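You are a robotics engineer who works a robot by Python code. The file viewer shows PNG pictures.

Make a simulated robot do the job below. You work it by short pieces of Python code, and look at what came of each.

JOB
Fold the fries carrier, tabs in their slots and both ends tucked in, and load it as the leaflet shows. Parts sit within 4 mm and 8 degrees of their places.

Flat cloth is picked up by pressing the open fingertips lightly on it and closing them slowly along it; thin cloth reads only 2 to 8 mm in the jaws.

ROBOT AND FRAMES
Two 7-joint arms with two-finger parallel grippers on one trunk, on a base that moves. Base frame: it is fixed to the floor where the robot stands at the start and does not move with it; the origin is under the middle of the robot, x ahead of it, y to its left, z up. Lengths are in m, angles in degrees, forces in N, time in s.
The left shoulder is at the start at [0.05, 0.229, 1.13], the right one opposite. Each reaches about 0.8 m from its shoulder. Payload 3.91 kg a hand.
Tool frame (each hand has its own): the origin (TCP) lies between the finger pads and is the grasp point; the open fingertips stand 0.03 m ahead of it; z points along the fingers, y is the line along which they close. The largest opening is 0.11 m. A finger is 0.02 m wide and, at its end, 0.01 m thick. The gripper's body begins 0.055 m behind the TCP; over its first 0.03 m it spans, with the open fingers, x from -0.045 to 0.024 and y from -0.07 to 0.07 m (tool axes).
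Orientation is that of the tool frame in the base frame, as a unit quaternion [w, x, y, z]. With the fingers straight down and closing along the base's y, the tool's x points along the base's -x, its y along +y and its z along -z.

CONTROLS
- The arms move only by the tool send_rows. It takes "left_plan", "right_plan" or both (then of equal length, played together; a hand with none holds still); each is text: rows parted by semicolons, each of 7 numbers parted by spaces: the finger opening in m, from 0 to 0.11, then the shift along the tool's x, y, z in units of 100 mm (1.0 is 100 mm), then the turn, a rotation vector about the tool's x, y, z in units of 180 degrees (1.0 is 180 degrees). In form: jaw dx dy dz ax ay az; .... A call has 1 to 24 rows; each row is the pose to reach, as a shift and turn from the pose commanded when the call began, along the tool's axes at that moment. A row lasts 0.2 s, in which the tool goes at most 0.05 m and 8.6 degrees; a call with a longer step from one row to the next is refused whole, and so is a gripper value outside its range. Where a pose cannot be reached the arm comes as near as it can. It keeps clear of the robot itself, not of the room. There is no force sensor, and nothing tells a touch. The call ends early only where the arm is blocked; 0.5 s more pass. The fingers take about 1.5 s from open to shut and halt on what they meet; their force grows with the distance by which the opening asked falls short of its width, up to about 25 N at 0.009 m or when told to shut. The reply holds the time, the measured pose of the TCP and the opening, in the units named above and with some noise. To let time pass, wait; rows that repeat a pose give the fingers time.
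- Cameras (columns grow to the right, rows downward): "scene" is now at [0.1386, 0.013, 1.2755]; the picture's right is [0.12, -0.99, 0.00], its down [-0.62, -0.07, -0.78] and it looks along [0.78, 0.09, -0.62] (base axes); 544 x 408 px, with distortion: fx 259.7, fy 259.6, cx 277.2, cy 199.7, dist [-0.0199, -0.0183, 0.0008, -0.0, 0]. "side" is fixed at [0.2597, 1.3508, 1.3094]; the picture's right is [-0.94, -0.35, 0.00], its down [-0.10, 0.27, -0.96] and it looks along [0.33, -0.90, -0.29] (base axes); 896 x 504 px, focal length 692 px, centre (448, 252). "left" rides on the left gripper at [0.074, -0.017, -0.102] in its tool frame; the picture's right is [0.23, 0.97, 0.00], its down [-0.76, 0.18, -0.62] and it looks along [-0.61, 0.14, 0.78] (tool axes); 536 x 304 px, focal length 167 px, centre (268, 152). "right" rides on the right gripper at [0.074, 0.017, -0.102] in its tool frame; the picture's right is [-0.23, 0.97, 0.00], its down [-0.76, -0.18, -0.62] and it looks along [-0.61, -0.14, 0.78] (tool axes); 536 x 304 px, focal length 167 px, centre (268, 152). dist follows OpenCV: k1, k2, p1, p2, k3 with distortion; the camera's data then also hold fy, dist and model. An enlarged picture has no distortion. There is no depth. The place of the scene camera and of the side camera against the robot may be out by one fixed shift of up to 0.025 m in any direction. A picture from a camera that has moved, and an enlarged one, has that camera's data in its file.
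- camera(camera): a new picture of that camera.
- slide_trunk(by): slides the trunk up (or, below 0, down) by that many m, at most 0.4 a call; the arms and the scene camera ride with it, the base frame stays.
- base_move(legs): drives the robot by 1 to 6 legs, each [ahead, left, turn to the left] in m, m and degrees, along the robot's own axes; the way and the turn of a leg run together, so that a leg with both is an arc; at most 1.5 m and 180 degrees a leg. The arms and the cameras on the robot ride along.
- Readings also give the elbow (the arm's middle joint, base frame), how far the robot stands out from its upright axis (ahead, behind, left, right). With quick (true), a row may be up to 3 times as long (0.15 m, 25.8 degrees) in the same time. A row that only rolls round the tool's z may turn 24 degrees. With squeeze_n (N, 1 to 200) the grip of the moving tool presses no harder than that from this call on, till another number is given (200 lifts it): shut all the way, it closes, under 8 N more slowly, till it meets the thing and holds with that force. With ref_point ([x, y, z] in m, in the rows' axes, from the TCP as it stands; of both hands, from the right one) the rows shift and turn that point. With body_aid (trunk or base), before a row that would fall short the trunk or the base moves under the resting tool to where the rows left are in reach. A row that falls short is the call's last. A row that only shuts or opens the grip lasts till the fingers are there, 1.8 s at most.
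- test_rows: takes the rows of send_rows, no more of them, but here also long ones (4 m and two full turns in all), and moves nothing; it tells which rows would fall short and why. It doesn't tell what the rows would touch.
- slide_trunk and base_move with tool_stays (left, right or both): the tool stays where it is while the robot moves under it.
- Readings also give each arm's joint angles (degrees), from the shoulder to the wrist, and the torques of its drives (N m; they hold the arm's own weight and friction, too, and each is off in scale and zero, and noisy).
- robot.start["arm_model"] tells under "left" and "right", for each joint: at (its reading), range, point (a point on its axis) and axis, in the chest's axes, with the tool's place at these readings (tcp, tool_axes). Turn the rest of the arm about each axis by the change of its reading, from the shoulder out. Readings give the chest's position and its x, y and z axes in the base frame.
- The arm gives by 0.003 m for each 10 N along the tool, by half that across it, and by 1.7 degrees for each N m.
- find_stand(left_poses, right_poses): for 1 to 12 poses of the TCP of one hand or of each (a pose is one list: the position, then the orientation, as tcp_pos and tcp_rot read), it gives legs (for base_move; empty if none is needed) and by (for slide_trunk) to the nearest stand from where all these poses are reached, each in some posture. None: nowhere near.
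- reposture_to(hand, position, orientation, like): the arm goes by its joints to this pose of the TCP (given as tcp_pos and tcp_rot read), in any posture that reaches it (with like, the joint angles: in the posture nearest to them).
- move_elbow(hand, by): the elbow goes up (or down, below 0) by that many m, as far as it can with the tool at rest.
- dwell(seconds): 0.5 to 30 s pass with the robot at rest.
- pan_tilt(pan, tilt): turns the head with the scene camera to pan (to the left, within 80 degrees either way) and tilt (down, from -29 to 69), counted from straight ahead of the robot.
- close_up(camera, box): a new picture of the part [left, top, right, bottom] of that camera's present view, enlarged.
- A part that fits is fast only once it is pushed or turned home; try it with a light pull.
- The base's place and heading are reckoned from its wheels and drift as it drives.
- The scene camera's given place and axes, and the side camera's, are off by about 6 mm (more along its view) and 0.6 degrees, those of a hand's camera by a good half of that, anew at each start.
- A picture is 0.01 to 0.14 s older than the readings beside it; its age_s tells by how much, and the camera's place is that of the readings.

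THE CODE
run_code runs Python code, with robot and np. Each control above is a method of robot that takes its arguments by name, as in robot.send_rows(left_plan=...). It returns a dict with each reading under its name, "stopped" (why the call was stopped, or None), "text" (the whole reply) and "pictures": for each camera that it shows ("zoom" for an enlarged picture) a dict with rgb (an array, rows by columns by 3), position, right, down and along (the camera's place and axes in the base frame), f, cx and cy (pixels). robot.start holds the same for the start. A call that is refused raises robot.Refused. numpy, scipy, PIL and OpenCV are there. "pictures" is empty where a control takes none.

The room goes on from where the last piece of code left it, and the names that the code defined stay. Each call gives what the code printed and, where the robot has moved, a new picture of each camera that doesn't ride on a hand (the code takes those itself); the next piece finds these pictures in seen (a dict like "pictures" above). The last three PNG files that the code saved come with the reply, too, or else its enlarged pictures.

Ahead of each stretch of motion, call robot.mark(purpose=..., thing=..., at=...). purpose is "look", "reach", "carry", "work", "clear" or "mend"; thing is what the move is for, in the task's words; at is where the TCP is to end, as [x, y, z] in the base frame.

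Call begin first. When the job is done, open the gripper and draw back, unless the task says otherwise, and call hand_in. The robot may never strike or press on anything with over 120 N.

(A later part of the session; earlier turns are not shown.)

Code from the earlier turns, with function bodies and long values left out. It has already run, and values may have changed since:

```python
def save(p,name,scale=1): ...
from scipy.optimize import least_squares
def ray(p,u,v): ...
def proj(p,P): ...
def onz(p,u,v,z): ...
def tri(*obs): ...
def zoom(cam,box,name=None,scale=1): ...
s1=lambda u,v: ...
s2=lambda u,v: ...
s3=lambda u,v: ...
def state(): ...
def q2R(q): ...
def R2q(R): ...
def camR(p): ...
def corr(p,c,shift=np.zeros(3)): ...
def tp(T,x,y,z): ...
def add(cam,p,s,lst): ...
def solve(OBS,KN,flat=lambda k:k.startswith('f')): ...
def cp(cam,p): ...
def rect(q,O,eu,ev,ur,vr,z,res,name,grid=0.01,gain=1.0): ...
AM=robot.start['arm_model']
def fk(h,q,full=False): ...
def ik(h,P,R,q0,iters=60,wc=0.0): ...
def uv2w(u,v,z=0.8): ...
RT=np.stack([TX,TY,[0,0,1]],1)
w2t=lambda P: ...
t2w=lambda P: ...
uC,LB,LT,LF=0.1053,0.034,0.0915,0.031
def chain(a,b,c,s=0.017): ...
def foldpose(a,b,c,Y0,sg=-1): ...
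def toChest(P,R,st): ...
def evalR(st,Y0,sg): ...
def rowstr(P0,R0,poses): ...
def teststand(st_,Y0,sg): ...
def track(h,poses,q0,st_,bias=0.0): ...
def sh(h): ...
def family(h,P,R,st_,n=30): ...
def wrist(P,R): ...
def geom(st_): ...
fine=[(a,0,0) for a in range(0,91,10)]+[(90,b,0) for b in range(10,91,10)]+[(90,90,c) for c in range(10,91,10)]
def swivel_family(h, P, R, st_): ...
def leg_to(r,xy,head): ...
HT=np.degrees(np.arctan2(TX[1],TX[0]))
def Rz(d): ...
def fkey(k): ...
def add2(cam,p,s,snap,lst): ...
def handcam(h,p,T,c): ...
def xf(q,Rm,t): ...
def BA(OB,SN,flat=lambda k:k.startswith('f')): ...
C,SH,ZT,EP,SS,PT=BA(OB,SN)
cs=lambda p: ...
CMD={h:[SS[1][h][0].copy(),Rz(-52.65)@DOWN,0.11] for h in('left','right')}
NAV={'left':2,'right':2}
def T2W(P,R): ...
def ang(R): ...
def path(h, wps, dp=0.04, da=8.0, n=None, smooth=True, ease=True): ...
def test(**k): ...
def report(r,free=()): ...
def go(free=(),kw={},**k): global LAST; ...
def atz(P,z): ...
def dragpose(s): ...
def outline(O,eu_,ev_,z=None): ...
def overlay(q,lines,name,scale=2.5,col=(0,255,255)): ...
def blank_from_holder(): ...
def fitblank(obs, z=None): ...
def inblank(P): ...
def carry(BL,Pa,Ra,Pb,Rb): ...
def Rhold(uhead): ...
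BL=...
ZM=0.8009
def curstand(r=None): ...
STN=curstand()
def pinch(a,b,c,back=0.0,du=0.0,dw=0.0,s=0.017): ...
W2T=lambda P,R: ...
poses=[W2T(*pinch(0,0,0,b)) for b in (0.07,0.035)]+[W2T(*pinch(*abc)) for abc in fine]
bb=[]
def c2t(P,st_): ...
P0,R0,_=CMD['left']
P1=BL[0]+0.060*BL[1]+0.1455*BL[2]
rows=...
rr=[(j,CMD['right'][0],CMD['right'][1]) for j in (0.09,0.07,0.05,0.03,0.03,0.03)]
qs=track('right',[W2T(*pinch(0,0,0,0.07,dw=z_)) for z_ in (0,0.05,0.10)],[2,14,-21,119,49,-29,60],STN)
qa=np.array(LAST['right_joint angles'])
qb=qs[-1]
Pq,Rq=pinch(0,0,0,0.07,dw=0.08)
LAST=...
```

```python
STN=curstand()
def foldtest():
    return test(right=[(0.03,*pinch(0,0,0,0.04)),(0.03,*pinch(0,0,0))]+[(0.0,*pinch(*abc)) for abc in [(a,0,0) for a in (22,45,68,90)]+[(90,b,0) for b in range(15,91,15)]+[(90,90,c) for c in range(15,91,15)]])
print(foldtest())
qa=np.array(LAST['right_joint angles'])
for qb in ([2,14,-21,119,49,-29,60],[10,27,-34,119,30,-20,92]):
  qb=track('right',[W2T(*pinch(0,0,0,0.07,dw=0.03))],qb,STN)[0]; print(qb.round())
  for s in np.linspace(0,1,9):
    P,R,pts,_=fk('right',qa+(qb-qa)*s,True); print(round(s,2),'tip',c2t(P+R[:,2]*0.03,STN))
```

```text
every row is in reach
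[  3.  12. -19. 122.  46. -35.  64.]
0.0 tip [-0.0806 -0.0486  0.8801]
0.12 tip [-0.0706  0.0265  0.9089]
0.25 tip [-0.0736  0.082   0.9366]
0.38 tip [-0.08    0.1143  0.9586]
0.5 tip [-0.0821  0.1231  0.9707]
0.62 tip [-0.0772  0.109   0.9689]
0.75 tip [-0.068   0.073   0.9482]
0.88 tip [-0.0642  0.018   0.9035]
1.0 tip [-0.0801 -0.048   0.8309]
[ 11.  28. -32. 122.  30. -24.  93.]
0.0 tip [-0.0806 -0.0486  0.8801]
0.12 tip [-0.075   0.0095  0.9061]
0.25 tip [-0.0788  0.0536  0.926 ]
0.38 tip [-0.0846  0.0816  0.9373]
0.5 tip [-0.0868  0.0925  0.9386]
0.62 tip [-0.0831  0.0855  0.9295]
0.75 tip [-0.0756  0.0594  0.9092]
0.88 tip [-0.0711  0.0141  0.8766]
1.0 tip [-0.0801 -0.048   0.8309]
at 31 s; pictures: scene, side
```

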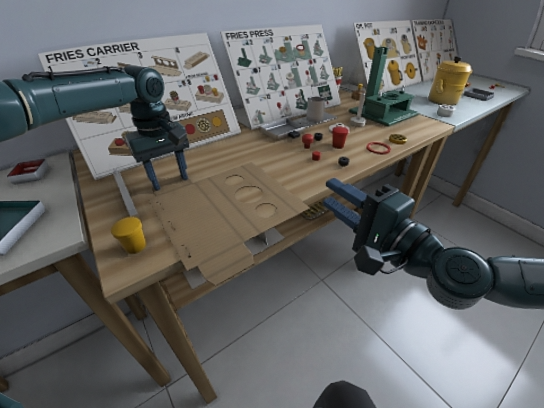

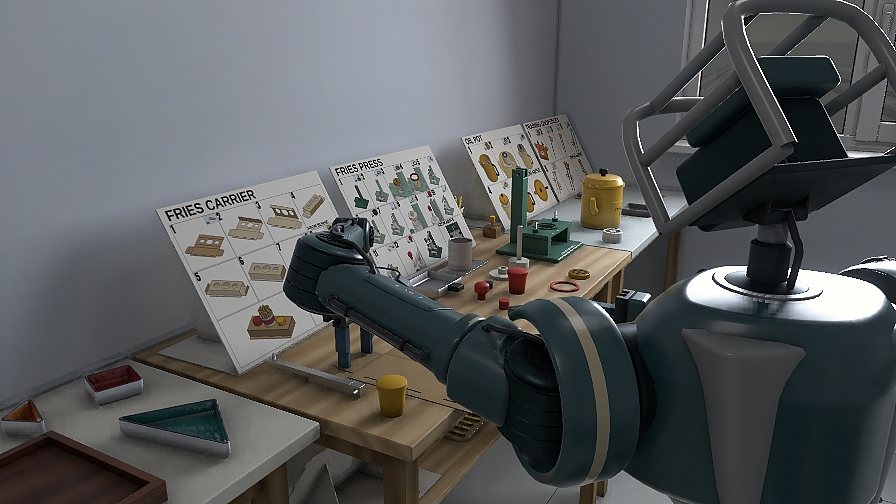

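```python
rows=path('right',[(0.03,*pinch(0,0,0,0.05,dw=0.01)),(0.03,*pinch(0,0,0,0.03))],dp=0.03)
r=go(right=rows,free=('right',))
def hp(h,p,T=None): return handcam(h,p,T or (CMD[h][0],CMD[h][1]),C[h])
def box3d(a,b,c,v0=-0.1145,v1=0.1145,z=None):
    O,e_u,e_v=BL; a_,b_,c_=np.radians([a,b,c]); pts=[np.array([0,0]),np.array([uC,0])]
    for L_,ph in ((LB,c_),(LT,c_+b_),(LF,c_+b_+a_)): pts.append(pts[-1]+L_*np.array([np.cos(ph),np.sin(ph)]))
    f=lambda p_,v:atz(O,ZM)+p_[0]*e_u+[0,0,p_[1]]+v*e_v
    return [np.array([f(p_,v) for p_ in pts]) for v in (v0,v1)]+[np.array([f(p_,v0),f(p_,v1)]) for p_ in pts]
def fingers(h,T=None,j=None):
    T=T or (np.array(LAST[h+'_tcp_pos']),q2R(LAST[h+'_tcp_rot'])); j=LAST[h+'_opening'] if j is None else j
    return [np.array([tp(T,x,s*j/2,z_) for x,z_ in ((0.01,0),(0.01,0.03),(-0.01,0.03),(-0.01,0))]) for s in (1,-1)]
z=hp('right',zoom('right',[140,20,400,170])); overlay(z,box3d(0,0,0)+fingers('right'),'a.png')
p=cs(zoom('scene',[250,170,370,260])); overlay(p,box3d(0,0,0)+fingers('right'),'b.png')
print(foldtest())
```

```text
left at [0.2287 0.1413 0.8316] err mm [-1.9  1.   3.6] deg [0.   0.   0.18] open 0.055 q [105.3, 38.1, -115.7, 61.1, 108.5, -82.2, 63.5] tq [13.42, -0.28, 3.79, -0.97, 0.09, 0.13, -0.03]
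right at [-0.0705 -0.0484  0.8025] err mm [-0.4 -0.4  1.6] deg [ 0.08 -0.28  0.22] open 0.0301 q [70.4, 40.9, -105.4, 112.1, 128.0, 38.9, 32.3] tq [11.86, 0.78, 6.02, 2.82, -0.53, 0.37, -0.11]
t 32.2 chest [0.1632, 0.6616, 0.9967] stopped None ["right joints allow a turn about the tool's z of: [200.0, -230.0]"]
every row is in reach
at 32 s; pictures: scene, side, a.png, b.png
```

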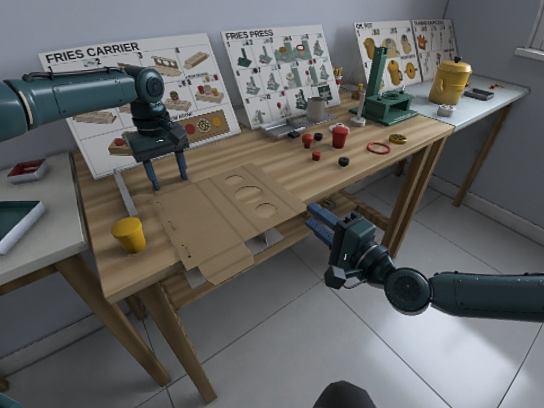

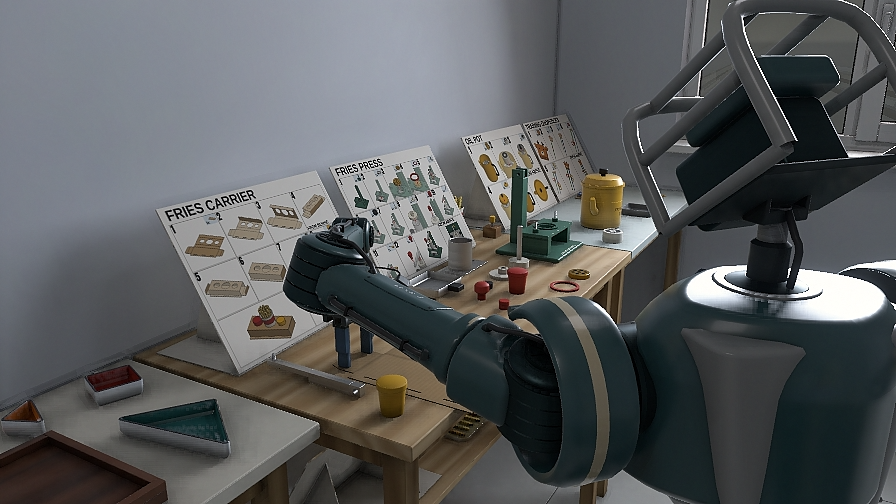

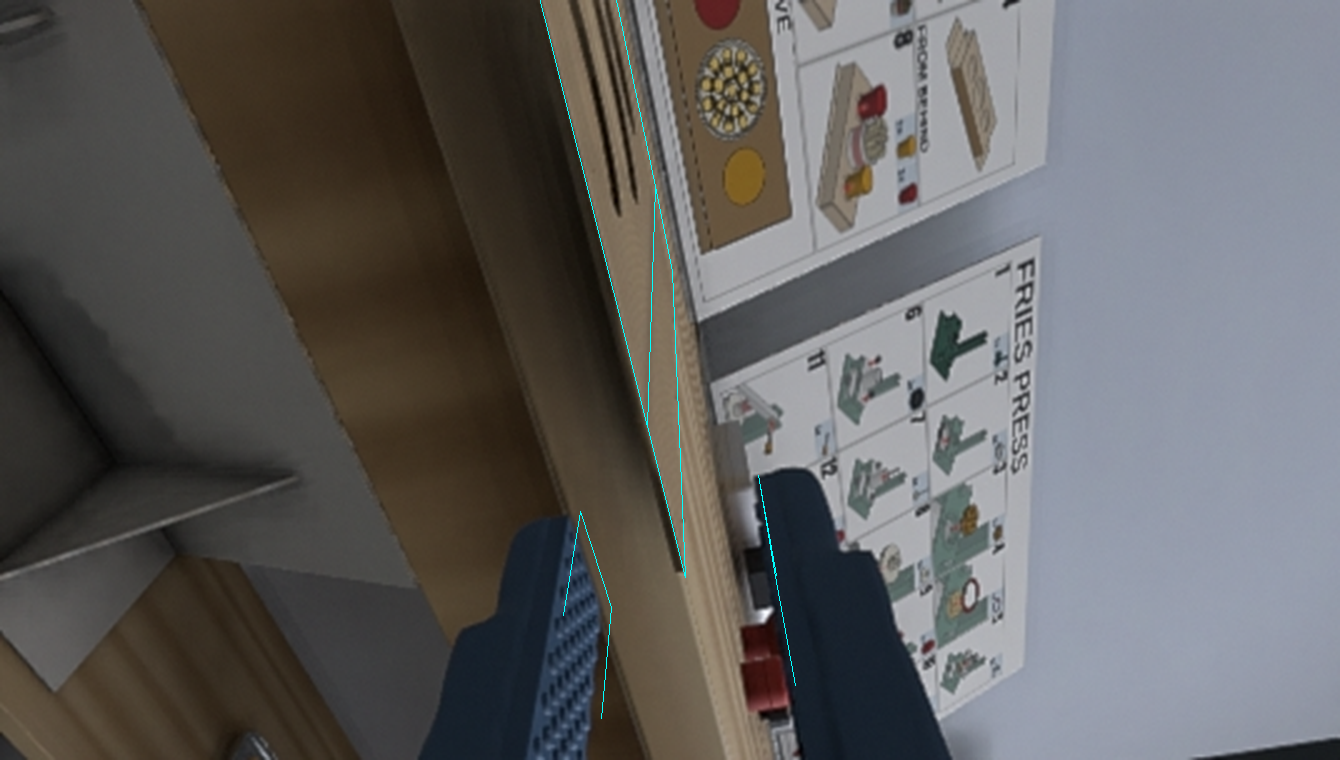

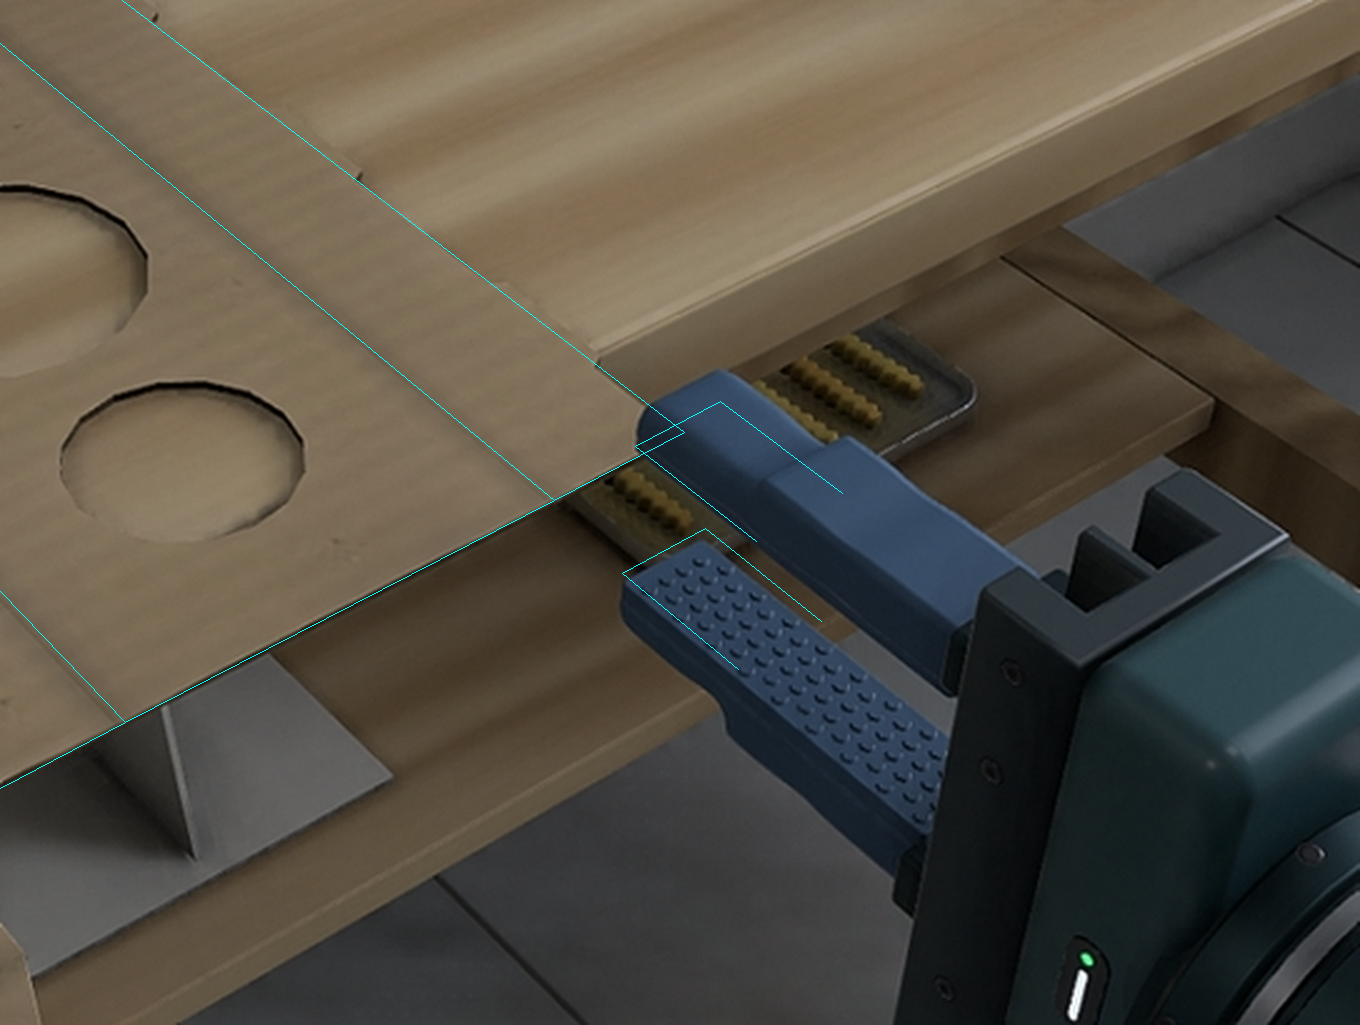

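```python
robot.mark(purpose='reach',thing='fries carrier',at=[float(x) for x in pinch(0,0,0)[0]])
rows=[(0.024,*pinch(0,0,0,0.02)),(0.016,*pinch(0,0,0,0.006)),(0.012,*pinch(0,0,0)),(0.0,*pinch(0,0,0))]
r=go(right=rows)
robot.mark(purpose='work',thing='fries carrier',at=[float(x) for x in pinch(90,0,0)[0]])
rows=[(0.0,*pinch(a,0,0)) for a in (4,11,19,27,35,43,51,59,67,75,83,89,92)]
r=go(right=rows)
z=hp('right',zoom('right',[100,0,440,200])); overlay(z,box3d(92,0,0),'a.png')
p=cs(zoom('scene',[140,140,370,300])); overlay(p,box3d(92,0,0)+fingers('right'),'b.png')
```

```text
left at [0.2288 0.1413 0.8316] err mm [-1.8  1.   3.6] deg [0.   0.   0.18] open 0.0549 q [105.4, 38.1, -115.6, 61.1, 108.5, -82.2, 63.5] tq [13.82, -0.31, 3.8, -0.52, 0.1, 0.03, -0.03]
right at [-0.0401 -0.0479  0.8016] err mm [-0.  -0.   0.7] deg [0.11 0.01 0.17] open 0.001 q [70.8, 36.1, -104.0, 106.5, 130.0, 37.3, 32.6] tq [13.34, 0.76, 6.17, 3.04, -0.53, 0.46, -0.09]
t 33.9 chest [0.1633, 0.6616, 0.9967] stopped None ["right joints allow a turn about the tool's z of: [200.0, -230.0]"]
left at [0.2288 0.1411 0.8316] err mm [-1.8  0.8  3.6] deg [ 0.01 -0.11  0.29] open 0.0549 q [104.8, 38.0, -115.7, 61.1, 108.3, -81.6, 63.6] tq [14.6, -0.69, 4.09, -0.35, 0.31, 0.0, 0.04]
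right at [-0.041  -0.0291  0.8186] err mm [-0.9  1.2  0.7] deg [-0.19 -0.1   0.02] open 0.001 q [88.9, 28.1, -124.9, 109.6, 135.4, 51.9, -48.9] tq [11.67, 0.56, 3.68, 0.78, -0.3, 0.17, -0.26]
t 37.0 chest [0.1642, 0.6616, 1.0015] stopped None ["right joints allow a turn about the tool's z of: [290.0, -140.0]"]
at 37 s; pictures: scene, side, a.png, b.png
```

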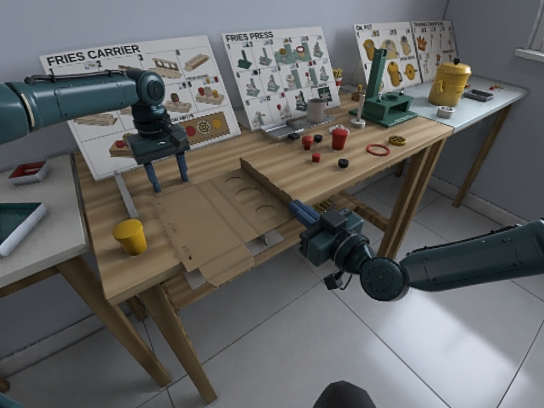

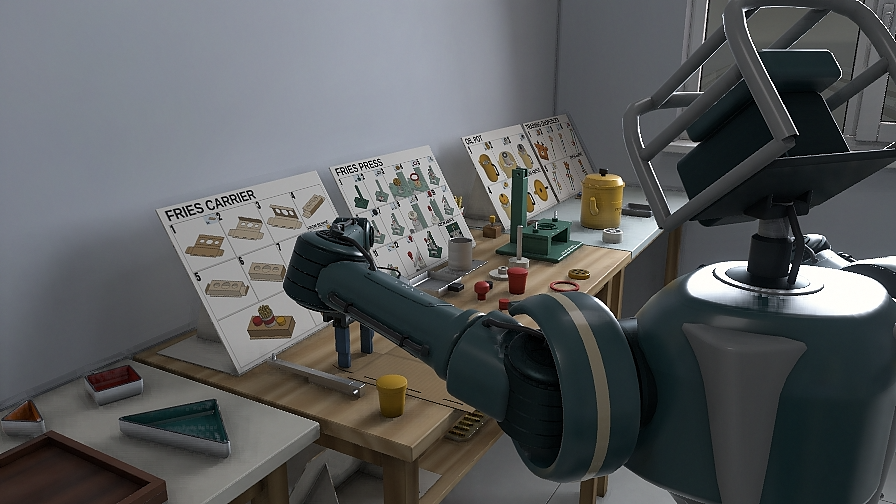

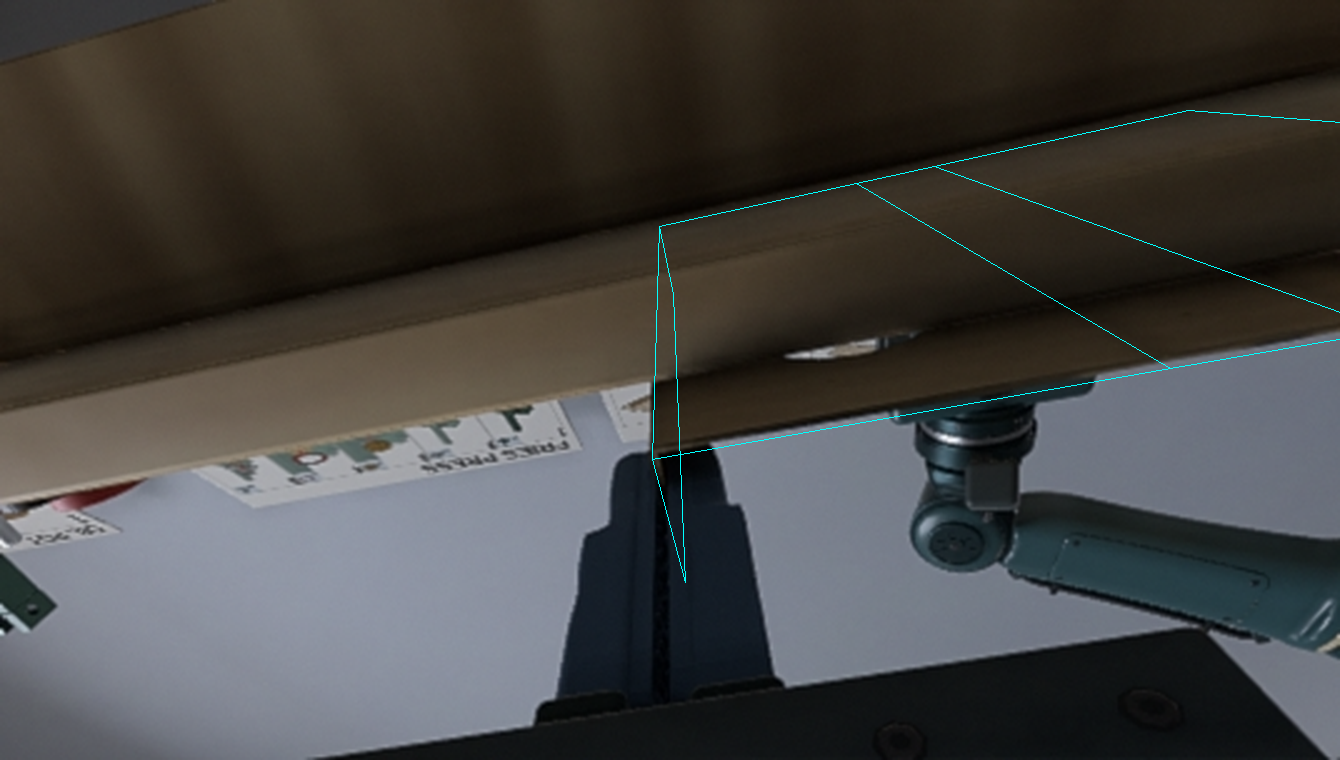

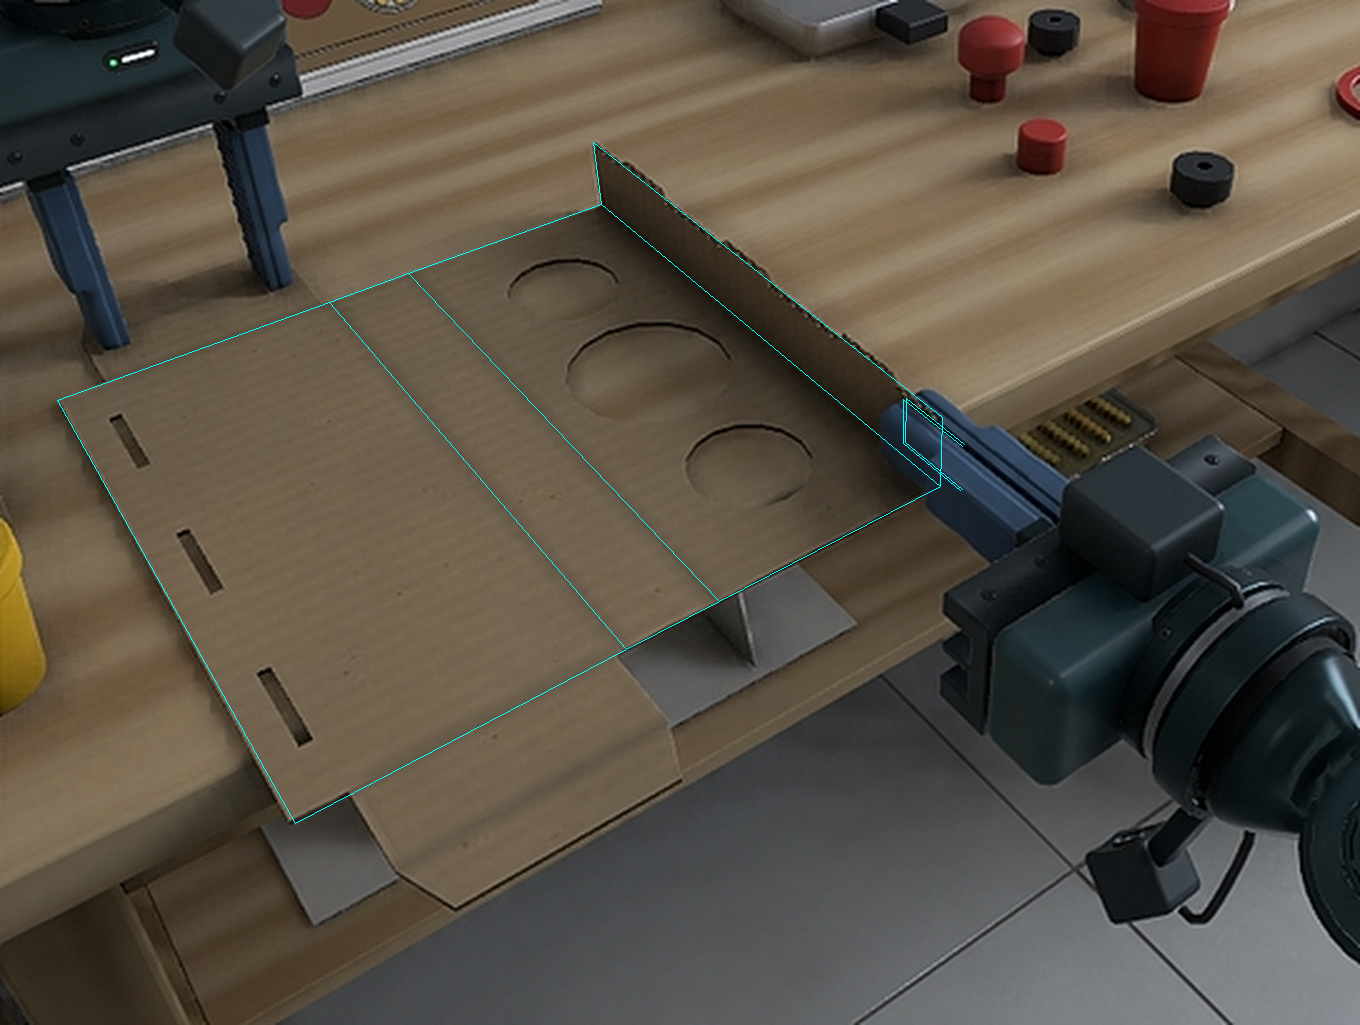

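```python
print(test(right=[(0.0,*pinch(*abc)) for abc in [(90,b,0) for b in range(8,91,8)]+[(90,90,c) for c in range(8,91,8)]+[(90,90,90)]]))
r=go(right=[(0.036,*pinch(92,0,0))])
p=cs(zoom('scene',[225,145,325,235])); overlay(p,box3d(92,0,0)+box3d(70,0,0)[:2],'b.png')
z=hp('right',zoom('right',[200,50,350,160])); overlay(z,box3d(92,0,0)[:1]+box3d(70,0,0)[:1],'a.png',2)
```

```text
right hand would fall short: row 15, 16, 17, 18, 19, 20, 21, 22, 23 (row 15: joint 5, 7 at its end (1 is at the shoulder); short by 0.005 m and 3.0 degrees; another posture of the arm reaches the last pose; with body_aid the robot looks for a place from which the rows are in reach)
left at [0.2289 0.1412 0.8316] err mm [-1.7  0.8  3.6] deg [ 0.12 -0.1   0.18] open 0.0549 q [104.9, 38.0, -115.7, 61.1, 108.3, -81.7, 63.4] tq [14.05, -1.1, 4.0, -0.51, 0.28, 0.17, 0.08]
right at [-0.0418 -0.031   0.8178] err mm [-1.7 -0.7 -0.1] deg [-0.35 -0.11  0.02] open 0.0361 q [88.8, 28.2, -125.0, 109.5, 135.0, 51.9, -48.7] tq [13.63, 0.2, 5.64, 1.46, -0.76, 0.53, -0.06]
t 37.7 chest [0.1644, 0.6614, 1.0014] stopped None ["right joints allow a turn about the tool's z of: [290.0, -140.0]"]
at 38 s; pictures: scene, side, b.png, a.png
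```

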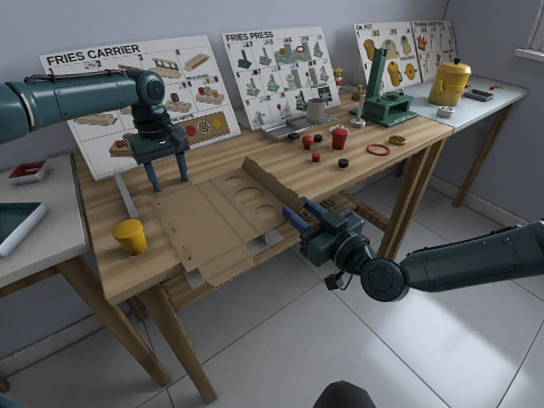

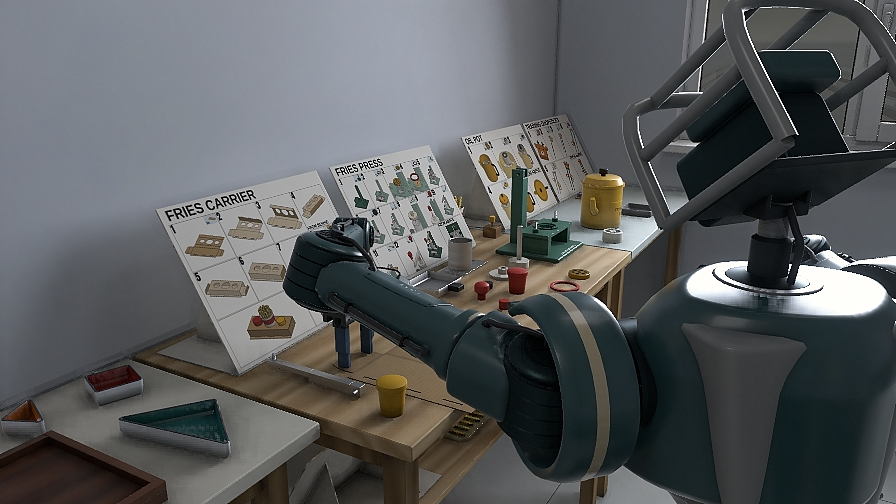

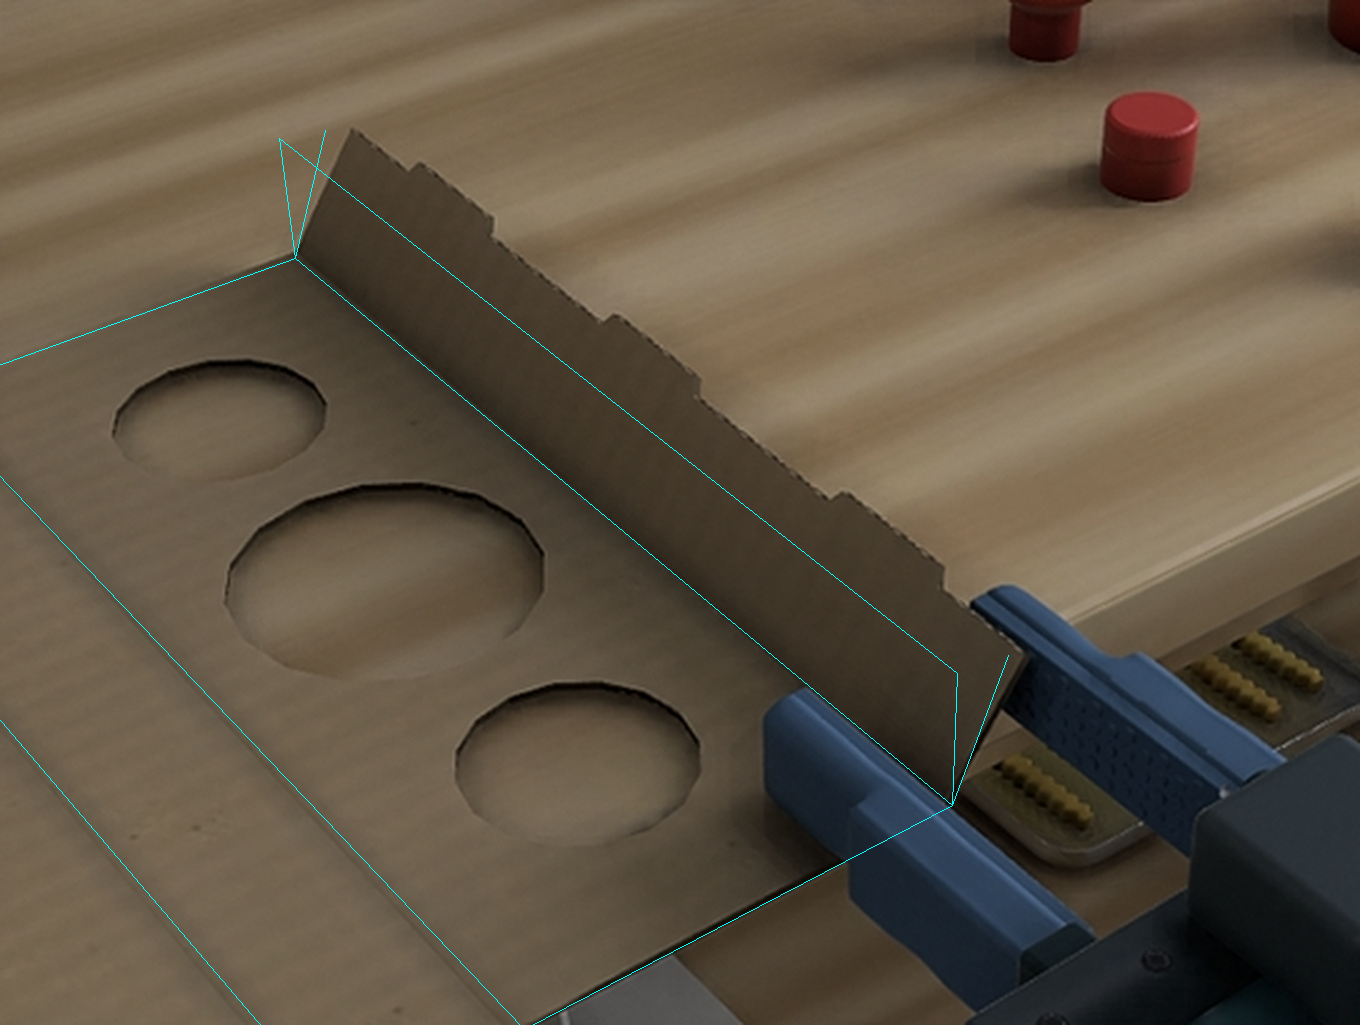

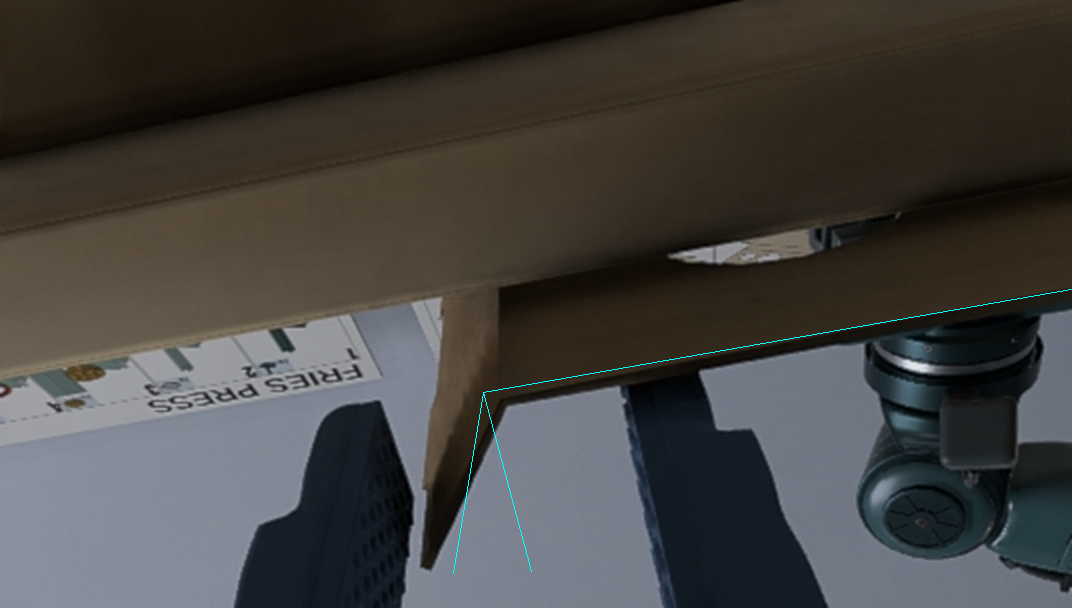

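```python
def node(a,b,c,i,v,dO=(0,0)):
    O,e_u,e_v=BL; a_,b_,c_=np.radians([a,b,c]); pts=[np.array([0,0]),np.array([uC,0])]
    for L_,ph in ((LB,c_),(LT,c_+b_),(LF,c_+b_+a_)): pts.append(pts[-1]+L_*np.array([np.cos(ph),np.sin(ph)]))
    return atz(O,ZM)+(pts[i][0]+dO[0])*e_u+[0,0,pts[i][1]]+(v+dO[1])*e_v
def fitabc(obs,x0,prior=None):
    def res(x):
        r=[]
        for q,s,l in obs:
            for i,v,px,py in l: r+=list(proj(q,node(*x,i,v))[0]*s-[px,py])
        return np.array(r+list((np.array(x)-x0)*(0.3 if prior is None else np.array(prior))))
    s=least_squares(res,x0); print('abc',s.x.round(1),'res',s.fun.round(0)); return s.x
fitabc([(p,2.5,[(4,0.1145,353,129),(3,0.1145,297,257),(4,-0.1145,1026,655),(3,-0.1145,953,801)])],[60,0,0],[0.1,0.3,3])
fitabc([(z,2,[(4,-0.1145,426,570),(3,-0.1145,503,403)])],[60,0,0],[0.1,0.3,3])
```

```text
abc [58.6  0.3  0. ] res [-6.  2. -2. -1.  5. -2.  0.  2. -0.  0.  0.]
abc [59.9  1.3 -0.2] res [ -1.   6. -17.   0.  -0.   0.  -1.]
at 38 s; pictures: none, as the robot has not moved
```

```python
S_=0.019
robot.mark(purpose='work',thing='fries carrier',at=[float(x) for x in pinch(90,0,0,s=S_)[0]])
rows=[(j,*pinch(a,0,0,s=S_)) for j,a in ((0.036,86),(0.028,78),(0.018,70),(0.010,64),(0.0,64))]
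rows+=[(0.0,*pinch(a,0,0,s=S_)) for a in (68,76,84,92,100,108,115,120,123,123,118,110,102,95,92)]+[(0.030,*pinch(92,0,0,s=S_))]
r=go(right=rows)
p=cs(zoom('scene',[225,145,325,235])); overlay(p,box3d(90,0,0)[:2],'b.png')
z=hp('right',zoom('right',[200,50,350,160])); overlay(z,box3d(90,0,0)[:1],'a.png',2)
```

```text
left at [0.2304 0.1405 0.8332] err mm [-0.2  0.2  5.2] deg [ 0.12 -0.1   0.18] open 0.055 q [104.3, 38.0, -115.6, 61.0, 108.1, -81.2, 63.5] tq [13.64, -0.17, 3.61, -0.65, 0.14, -0.01, 0.05]
right at [-0.0393 -0.0308  0.8194] err mm [ 0.8 -0.6 -0.5] deg [-0.11 -0.09 -0.06] open 0.0299 q [79.4, 32.4, -113.8, 109.2, 134.0, 45.4, -57.0] tq [12.54, 0.56, 5.93, 2.27, -0.75, 0.5, -0.09]
t 43.0 chest [0.1646, 0.661, 1.0049] stopped None ["right joints allow a turn about the tool's z of: [290.0, -140.0]"]
at 43 s; pictures: scene, side, b.png, a.png
```

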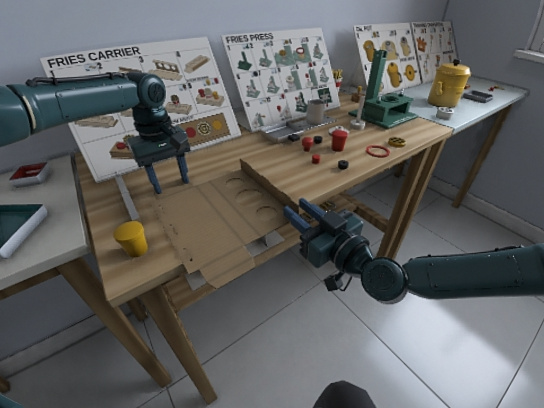

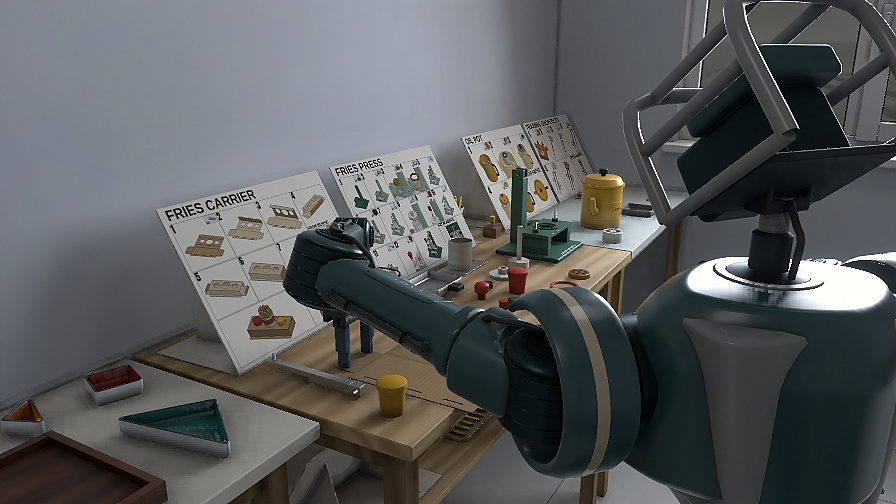

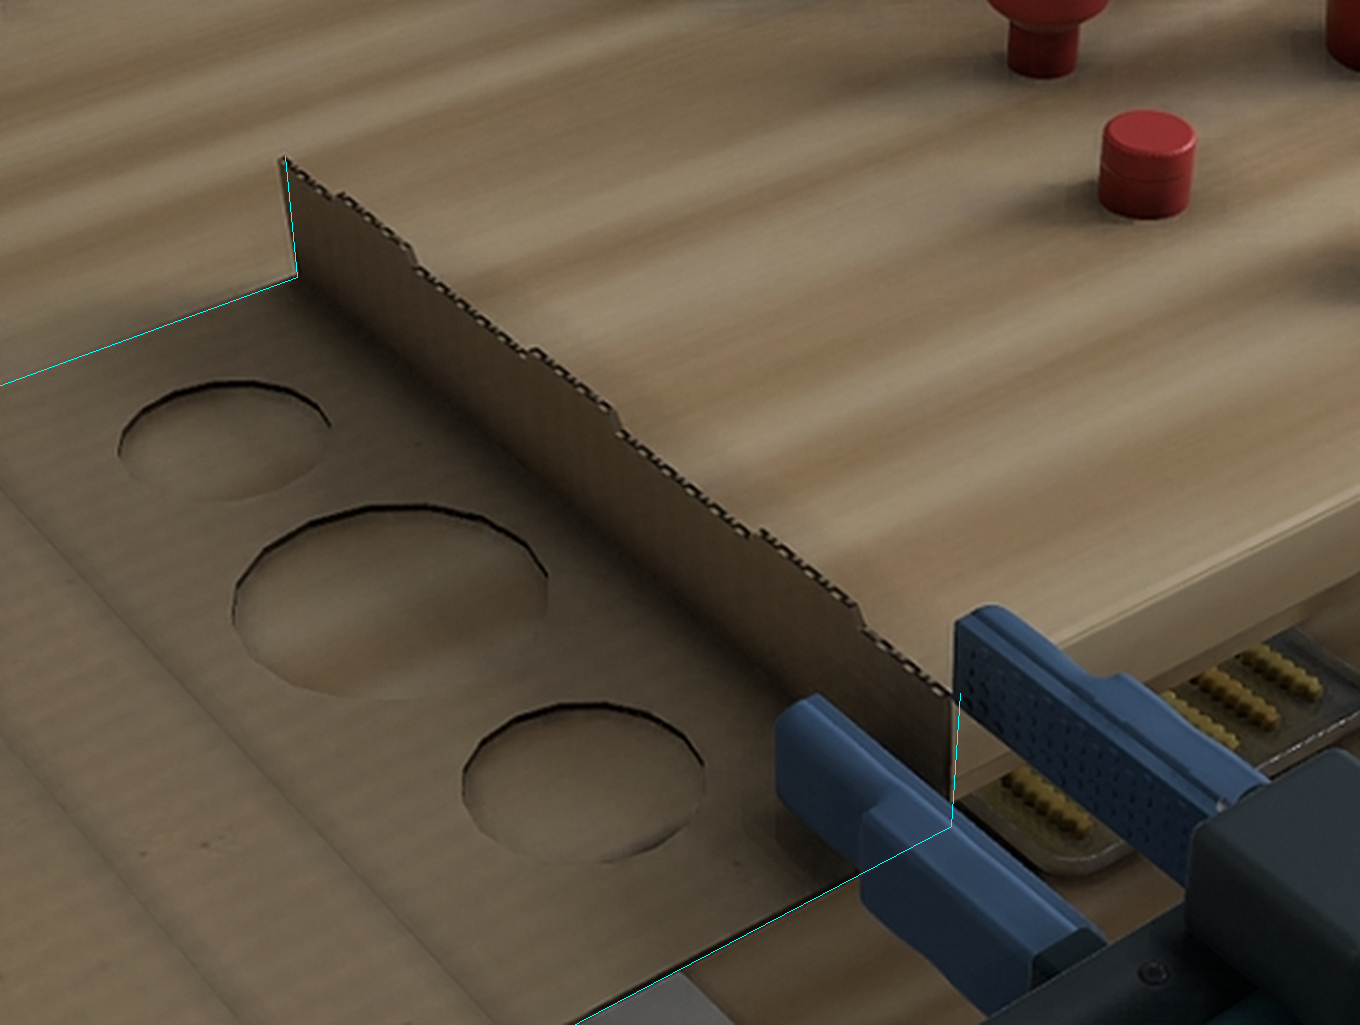

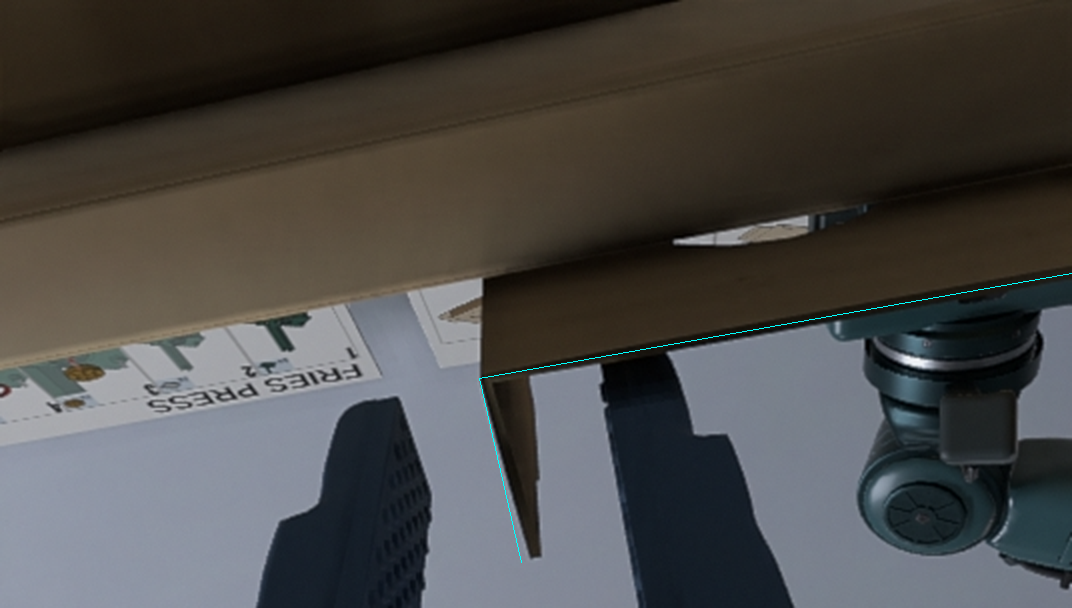

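```python
FL=np.diag([-1.,-1,1])
def pinch2(*a,**k):
    P,R=pinch(*a,**k); return P,R@FL
robot.mark(purpose='reach',thing='fries carrier',at=[float(x) for x in pinch(92,0,0)[0]])
S_=0.017
Pb,Rb=pinch(92,0,0,0.03,s=S_)
rows=[(0.03,*pinch(92,0,0,0.012,s=0.018)),(0.03,Pb,Rb)]+[(0.03,Pb,Rb@Rz(a)) for a in (14,36,59,82,105,128,150,170,180)]
rows+=[(0.024,*pinch2(92,0,0,0.02)),(0.016,*pinch2(92,0,0,0.006)),(0.012,*pinch2(92,0,0))]
fut=[(0.0,*pinch2(90,b,0)) for b in (30,60,90)]+[(0.0,*pinch2(90,90,c)) for c in (30,60,90)]
print(test(right=rows+fut))
r=go(right=rows,free=('right',))
z=hp('right',zoom('right',[170,30,370,170])); overlay(z,box3d(92,0,0)[:1],'a.png',2)
p=cs(zoom('scene',[225,145,325,235])); overlay(p,box3d(92,0,0)[:2],'b.png',2)
```

```text
every row is in reach
left at [0.2304 0.1405 0.8332] err mm [-0.2  0.2  5.2] deg [ 0.12 -0.1   0.18] open 0.055 q [104.3, 38.0, -115.6, 61.0, 108.1, -81.3, 63.5] tq [13.79, -0.57, 3.59, -0.58, 0.16, 0.02, 0.06]
right at [-0.0398 -0.0314  0.8193] err mm [ 0.3 -1.1  1.4] deg [-0.12  0.07  0.09] open 0.0122 q [40.5, 32.7, -66.9, 108.9, 152.6, 22.9, 74.0] tq [11.34, 0.56, 4.89, 5.32, -0.42, -0.3, -0.15]
t 46.2 chest [0.1651, 0.662, 1.0043] stopped None ["right joints allow a turn about the tool's z of: [110.0, -320.0]"]
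at 46 s; pictures: scene, side, a.png, b.png
```

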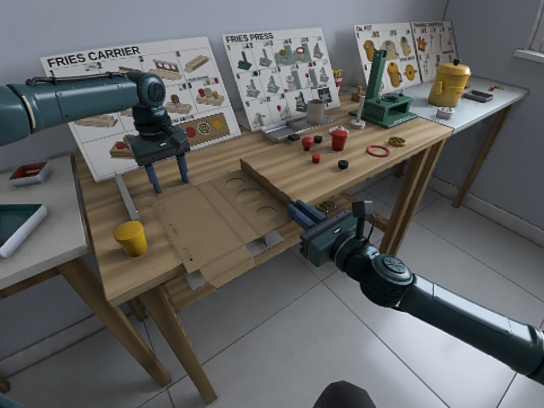

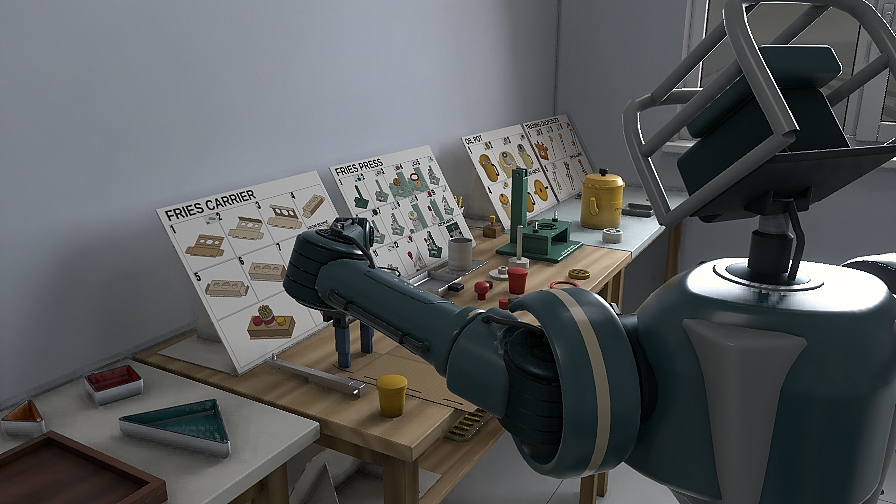

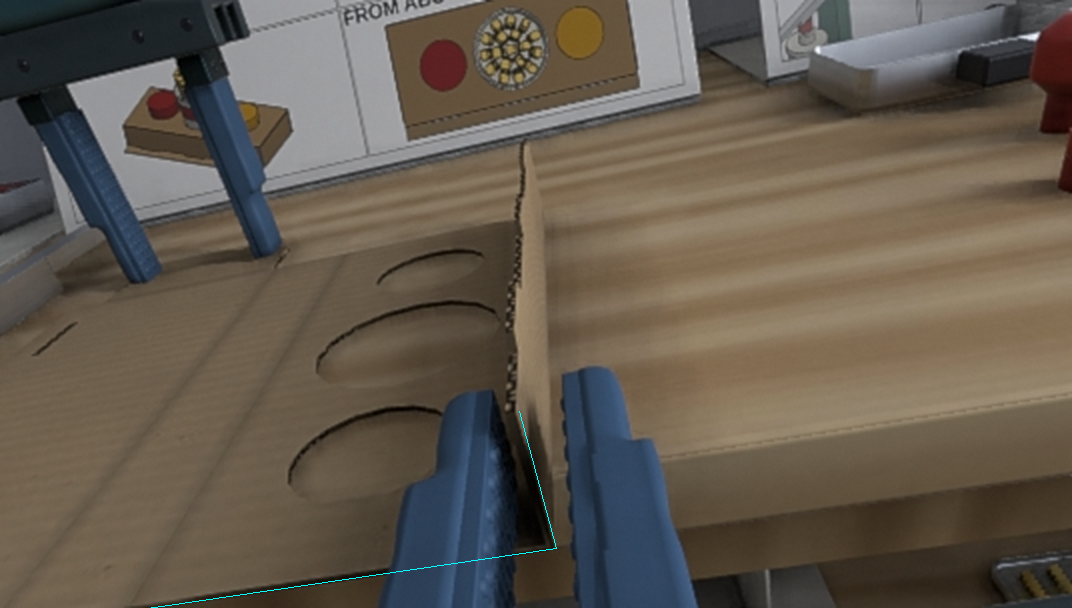

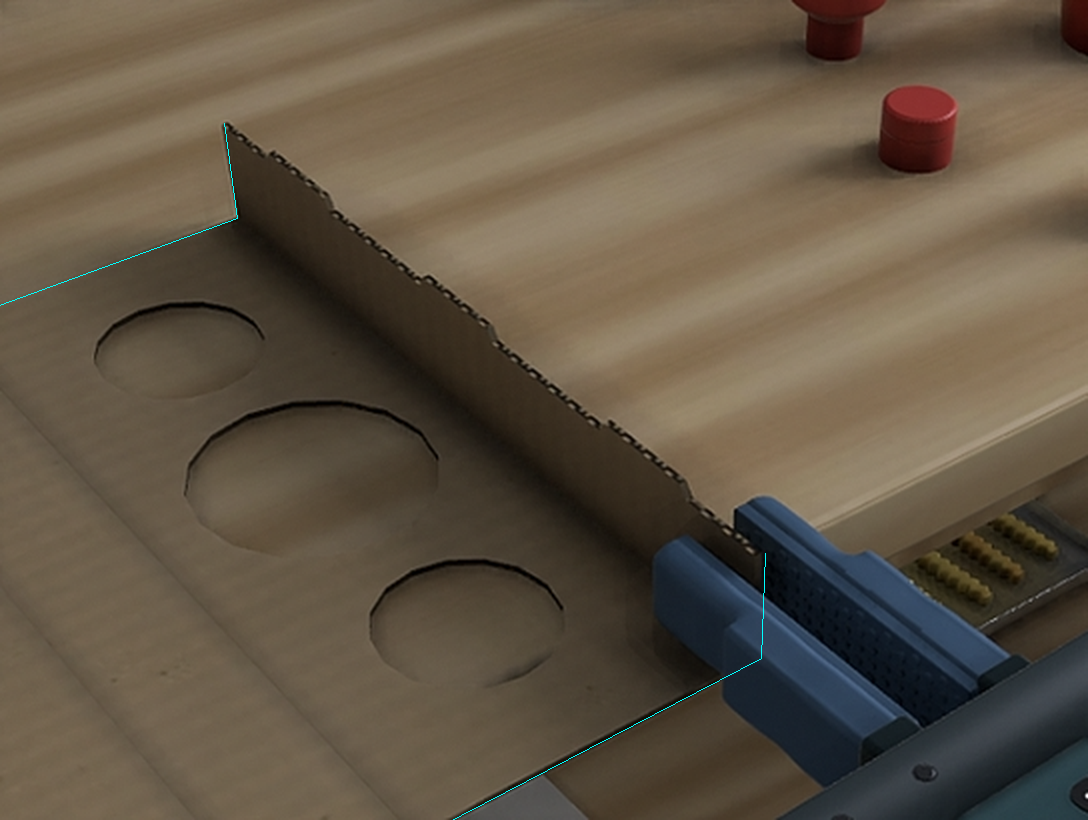

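```python
robot.mark(purpose='work',thing='fries carrier',at=[float(x) for x in pinch(108,90,24)[0]])
ab=[(92,0,0),(93,2,1.5),(95,5,4),(97,8,7),(99,11,10),(101,14,13),(103,17,16),(105,21,18),(106,25,21),(107,30,23)]+[(108,b,24) for b in (36,44,52,60,68,76,83,88,90)]
rows=[(0.0,*pinch2(*x)) for x in ab]
r=go(right=rows)
p=cs(zoom('scene',[130,110,370,300])); overlay(p,box3d(*ab[-1])+[outline(*BL)],'b.png')
z=hp('right',zoom('right',[0,0,536,304])); overlay(z,box3d(*ab[-1]),'a.png',2.4)
```

```text
left at [0.2306 0.1407 0.8332] err mm [-0.   0.4  5.2] deg [0.   0.   0.06] open 0.0553 q [103.9, 38.1, -115.7, 61.0, 107.9, -80.7, 63.4] tq [13.58, -0.39, 3.95, -0.36, 0.31, -0.07, 0.08]
right at [-0.041   0.1126  0.8875] err mm [-0.6 -0.8  0.6] deg [ 0.1  -0.29 -0.55] open 0.0008 q [88.1, 11.9, -114.1, 121.0, 157.7, 70.7, -20.9] tq [10.76, 0.02, 4.85, 1.48, -0.67, -0.21, -0.04]
t 50.6 chest [0.1639, 0.6621, 1.0114] stopped None ["right joints allow a turn about the tool's z of: [270.0, -170.0]"]
at 51 s; pictures: scene, side, b.png, a.png
```

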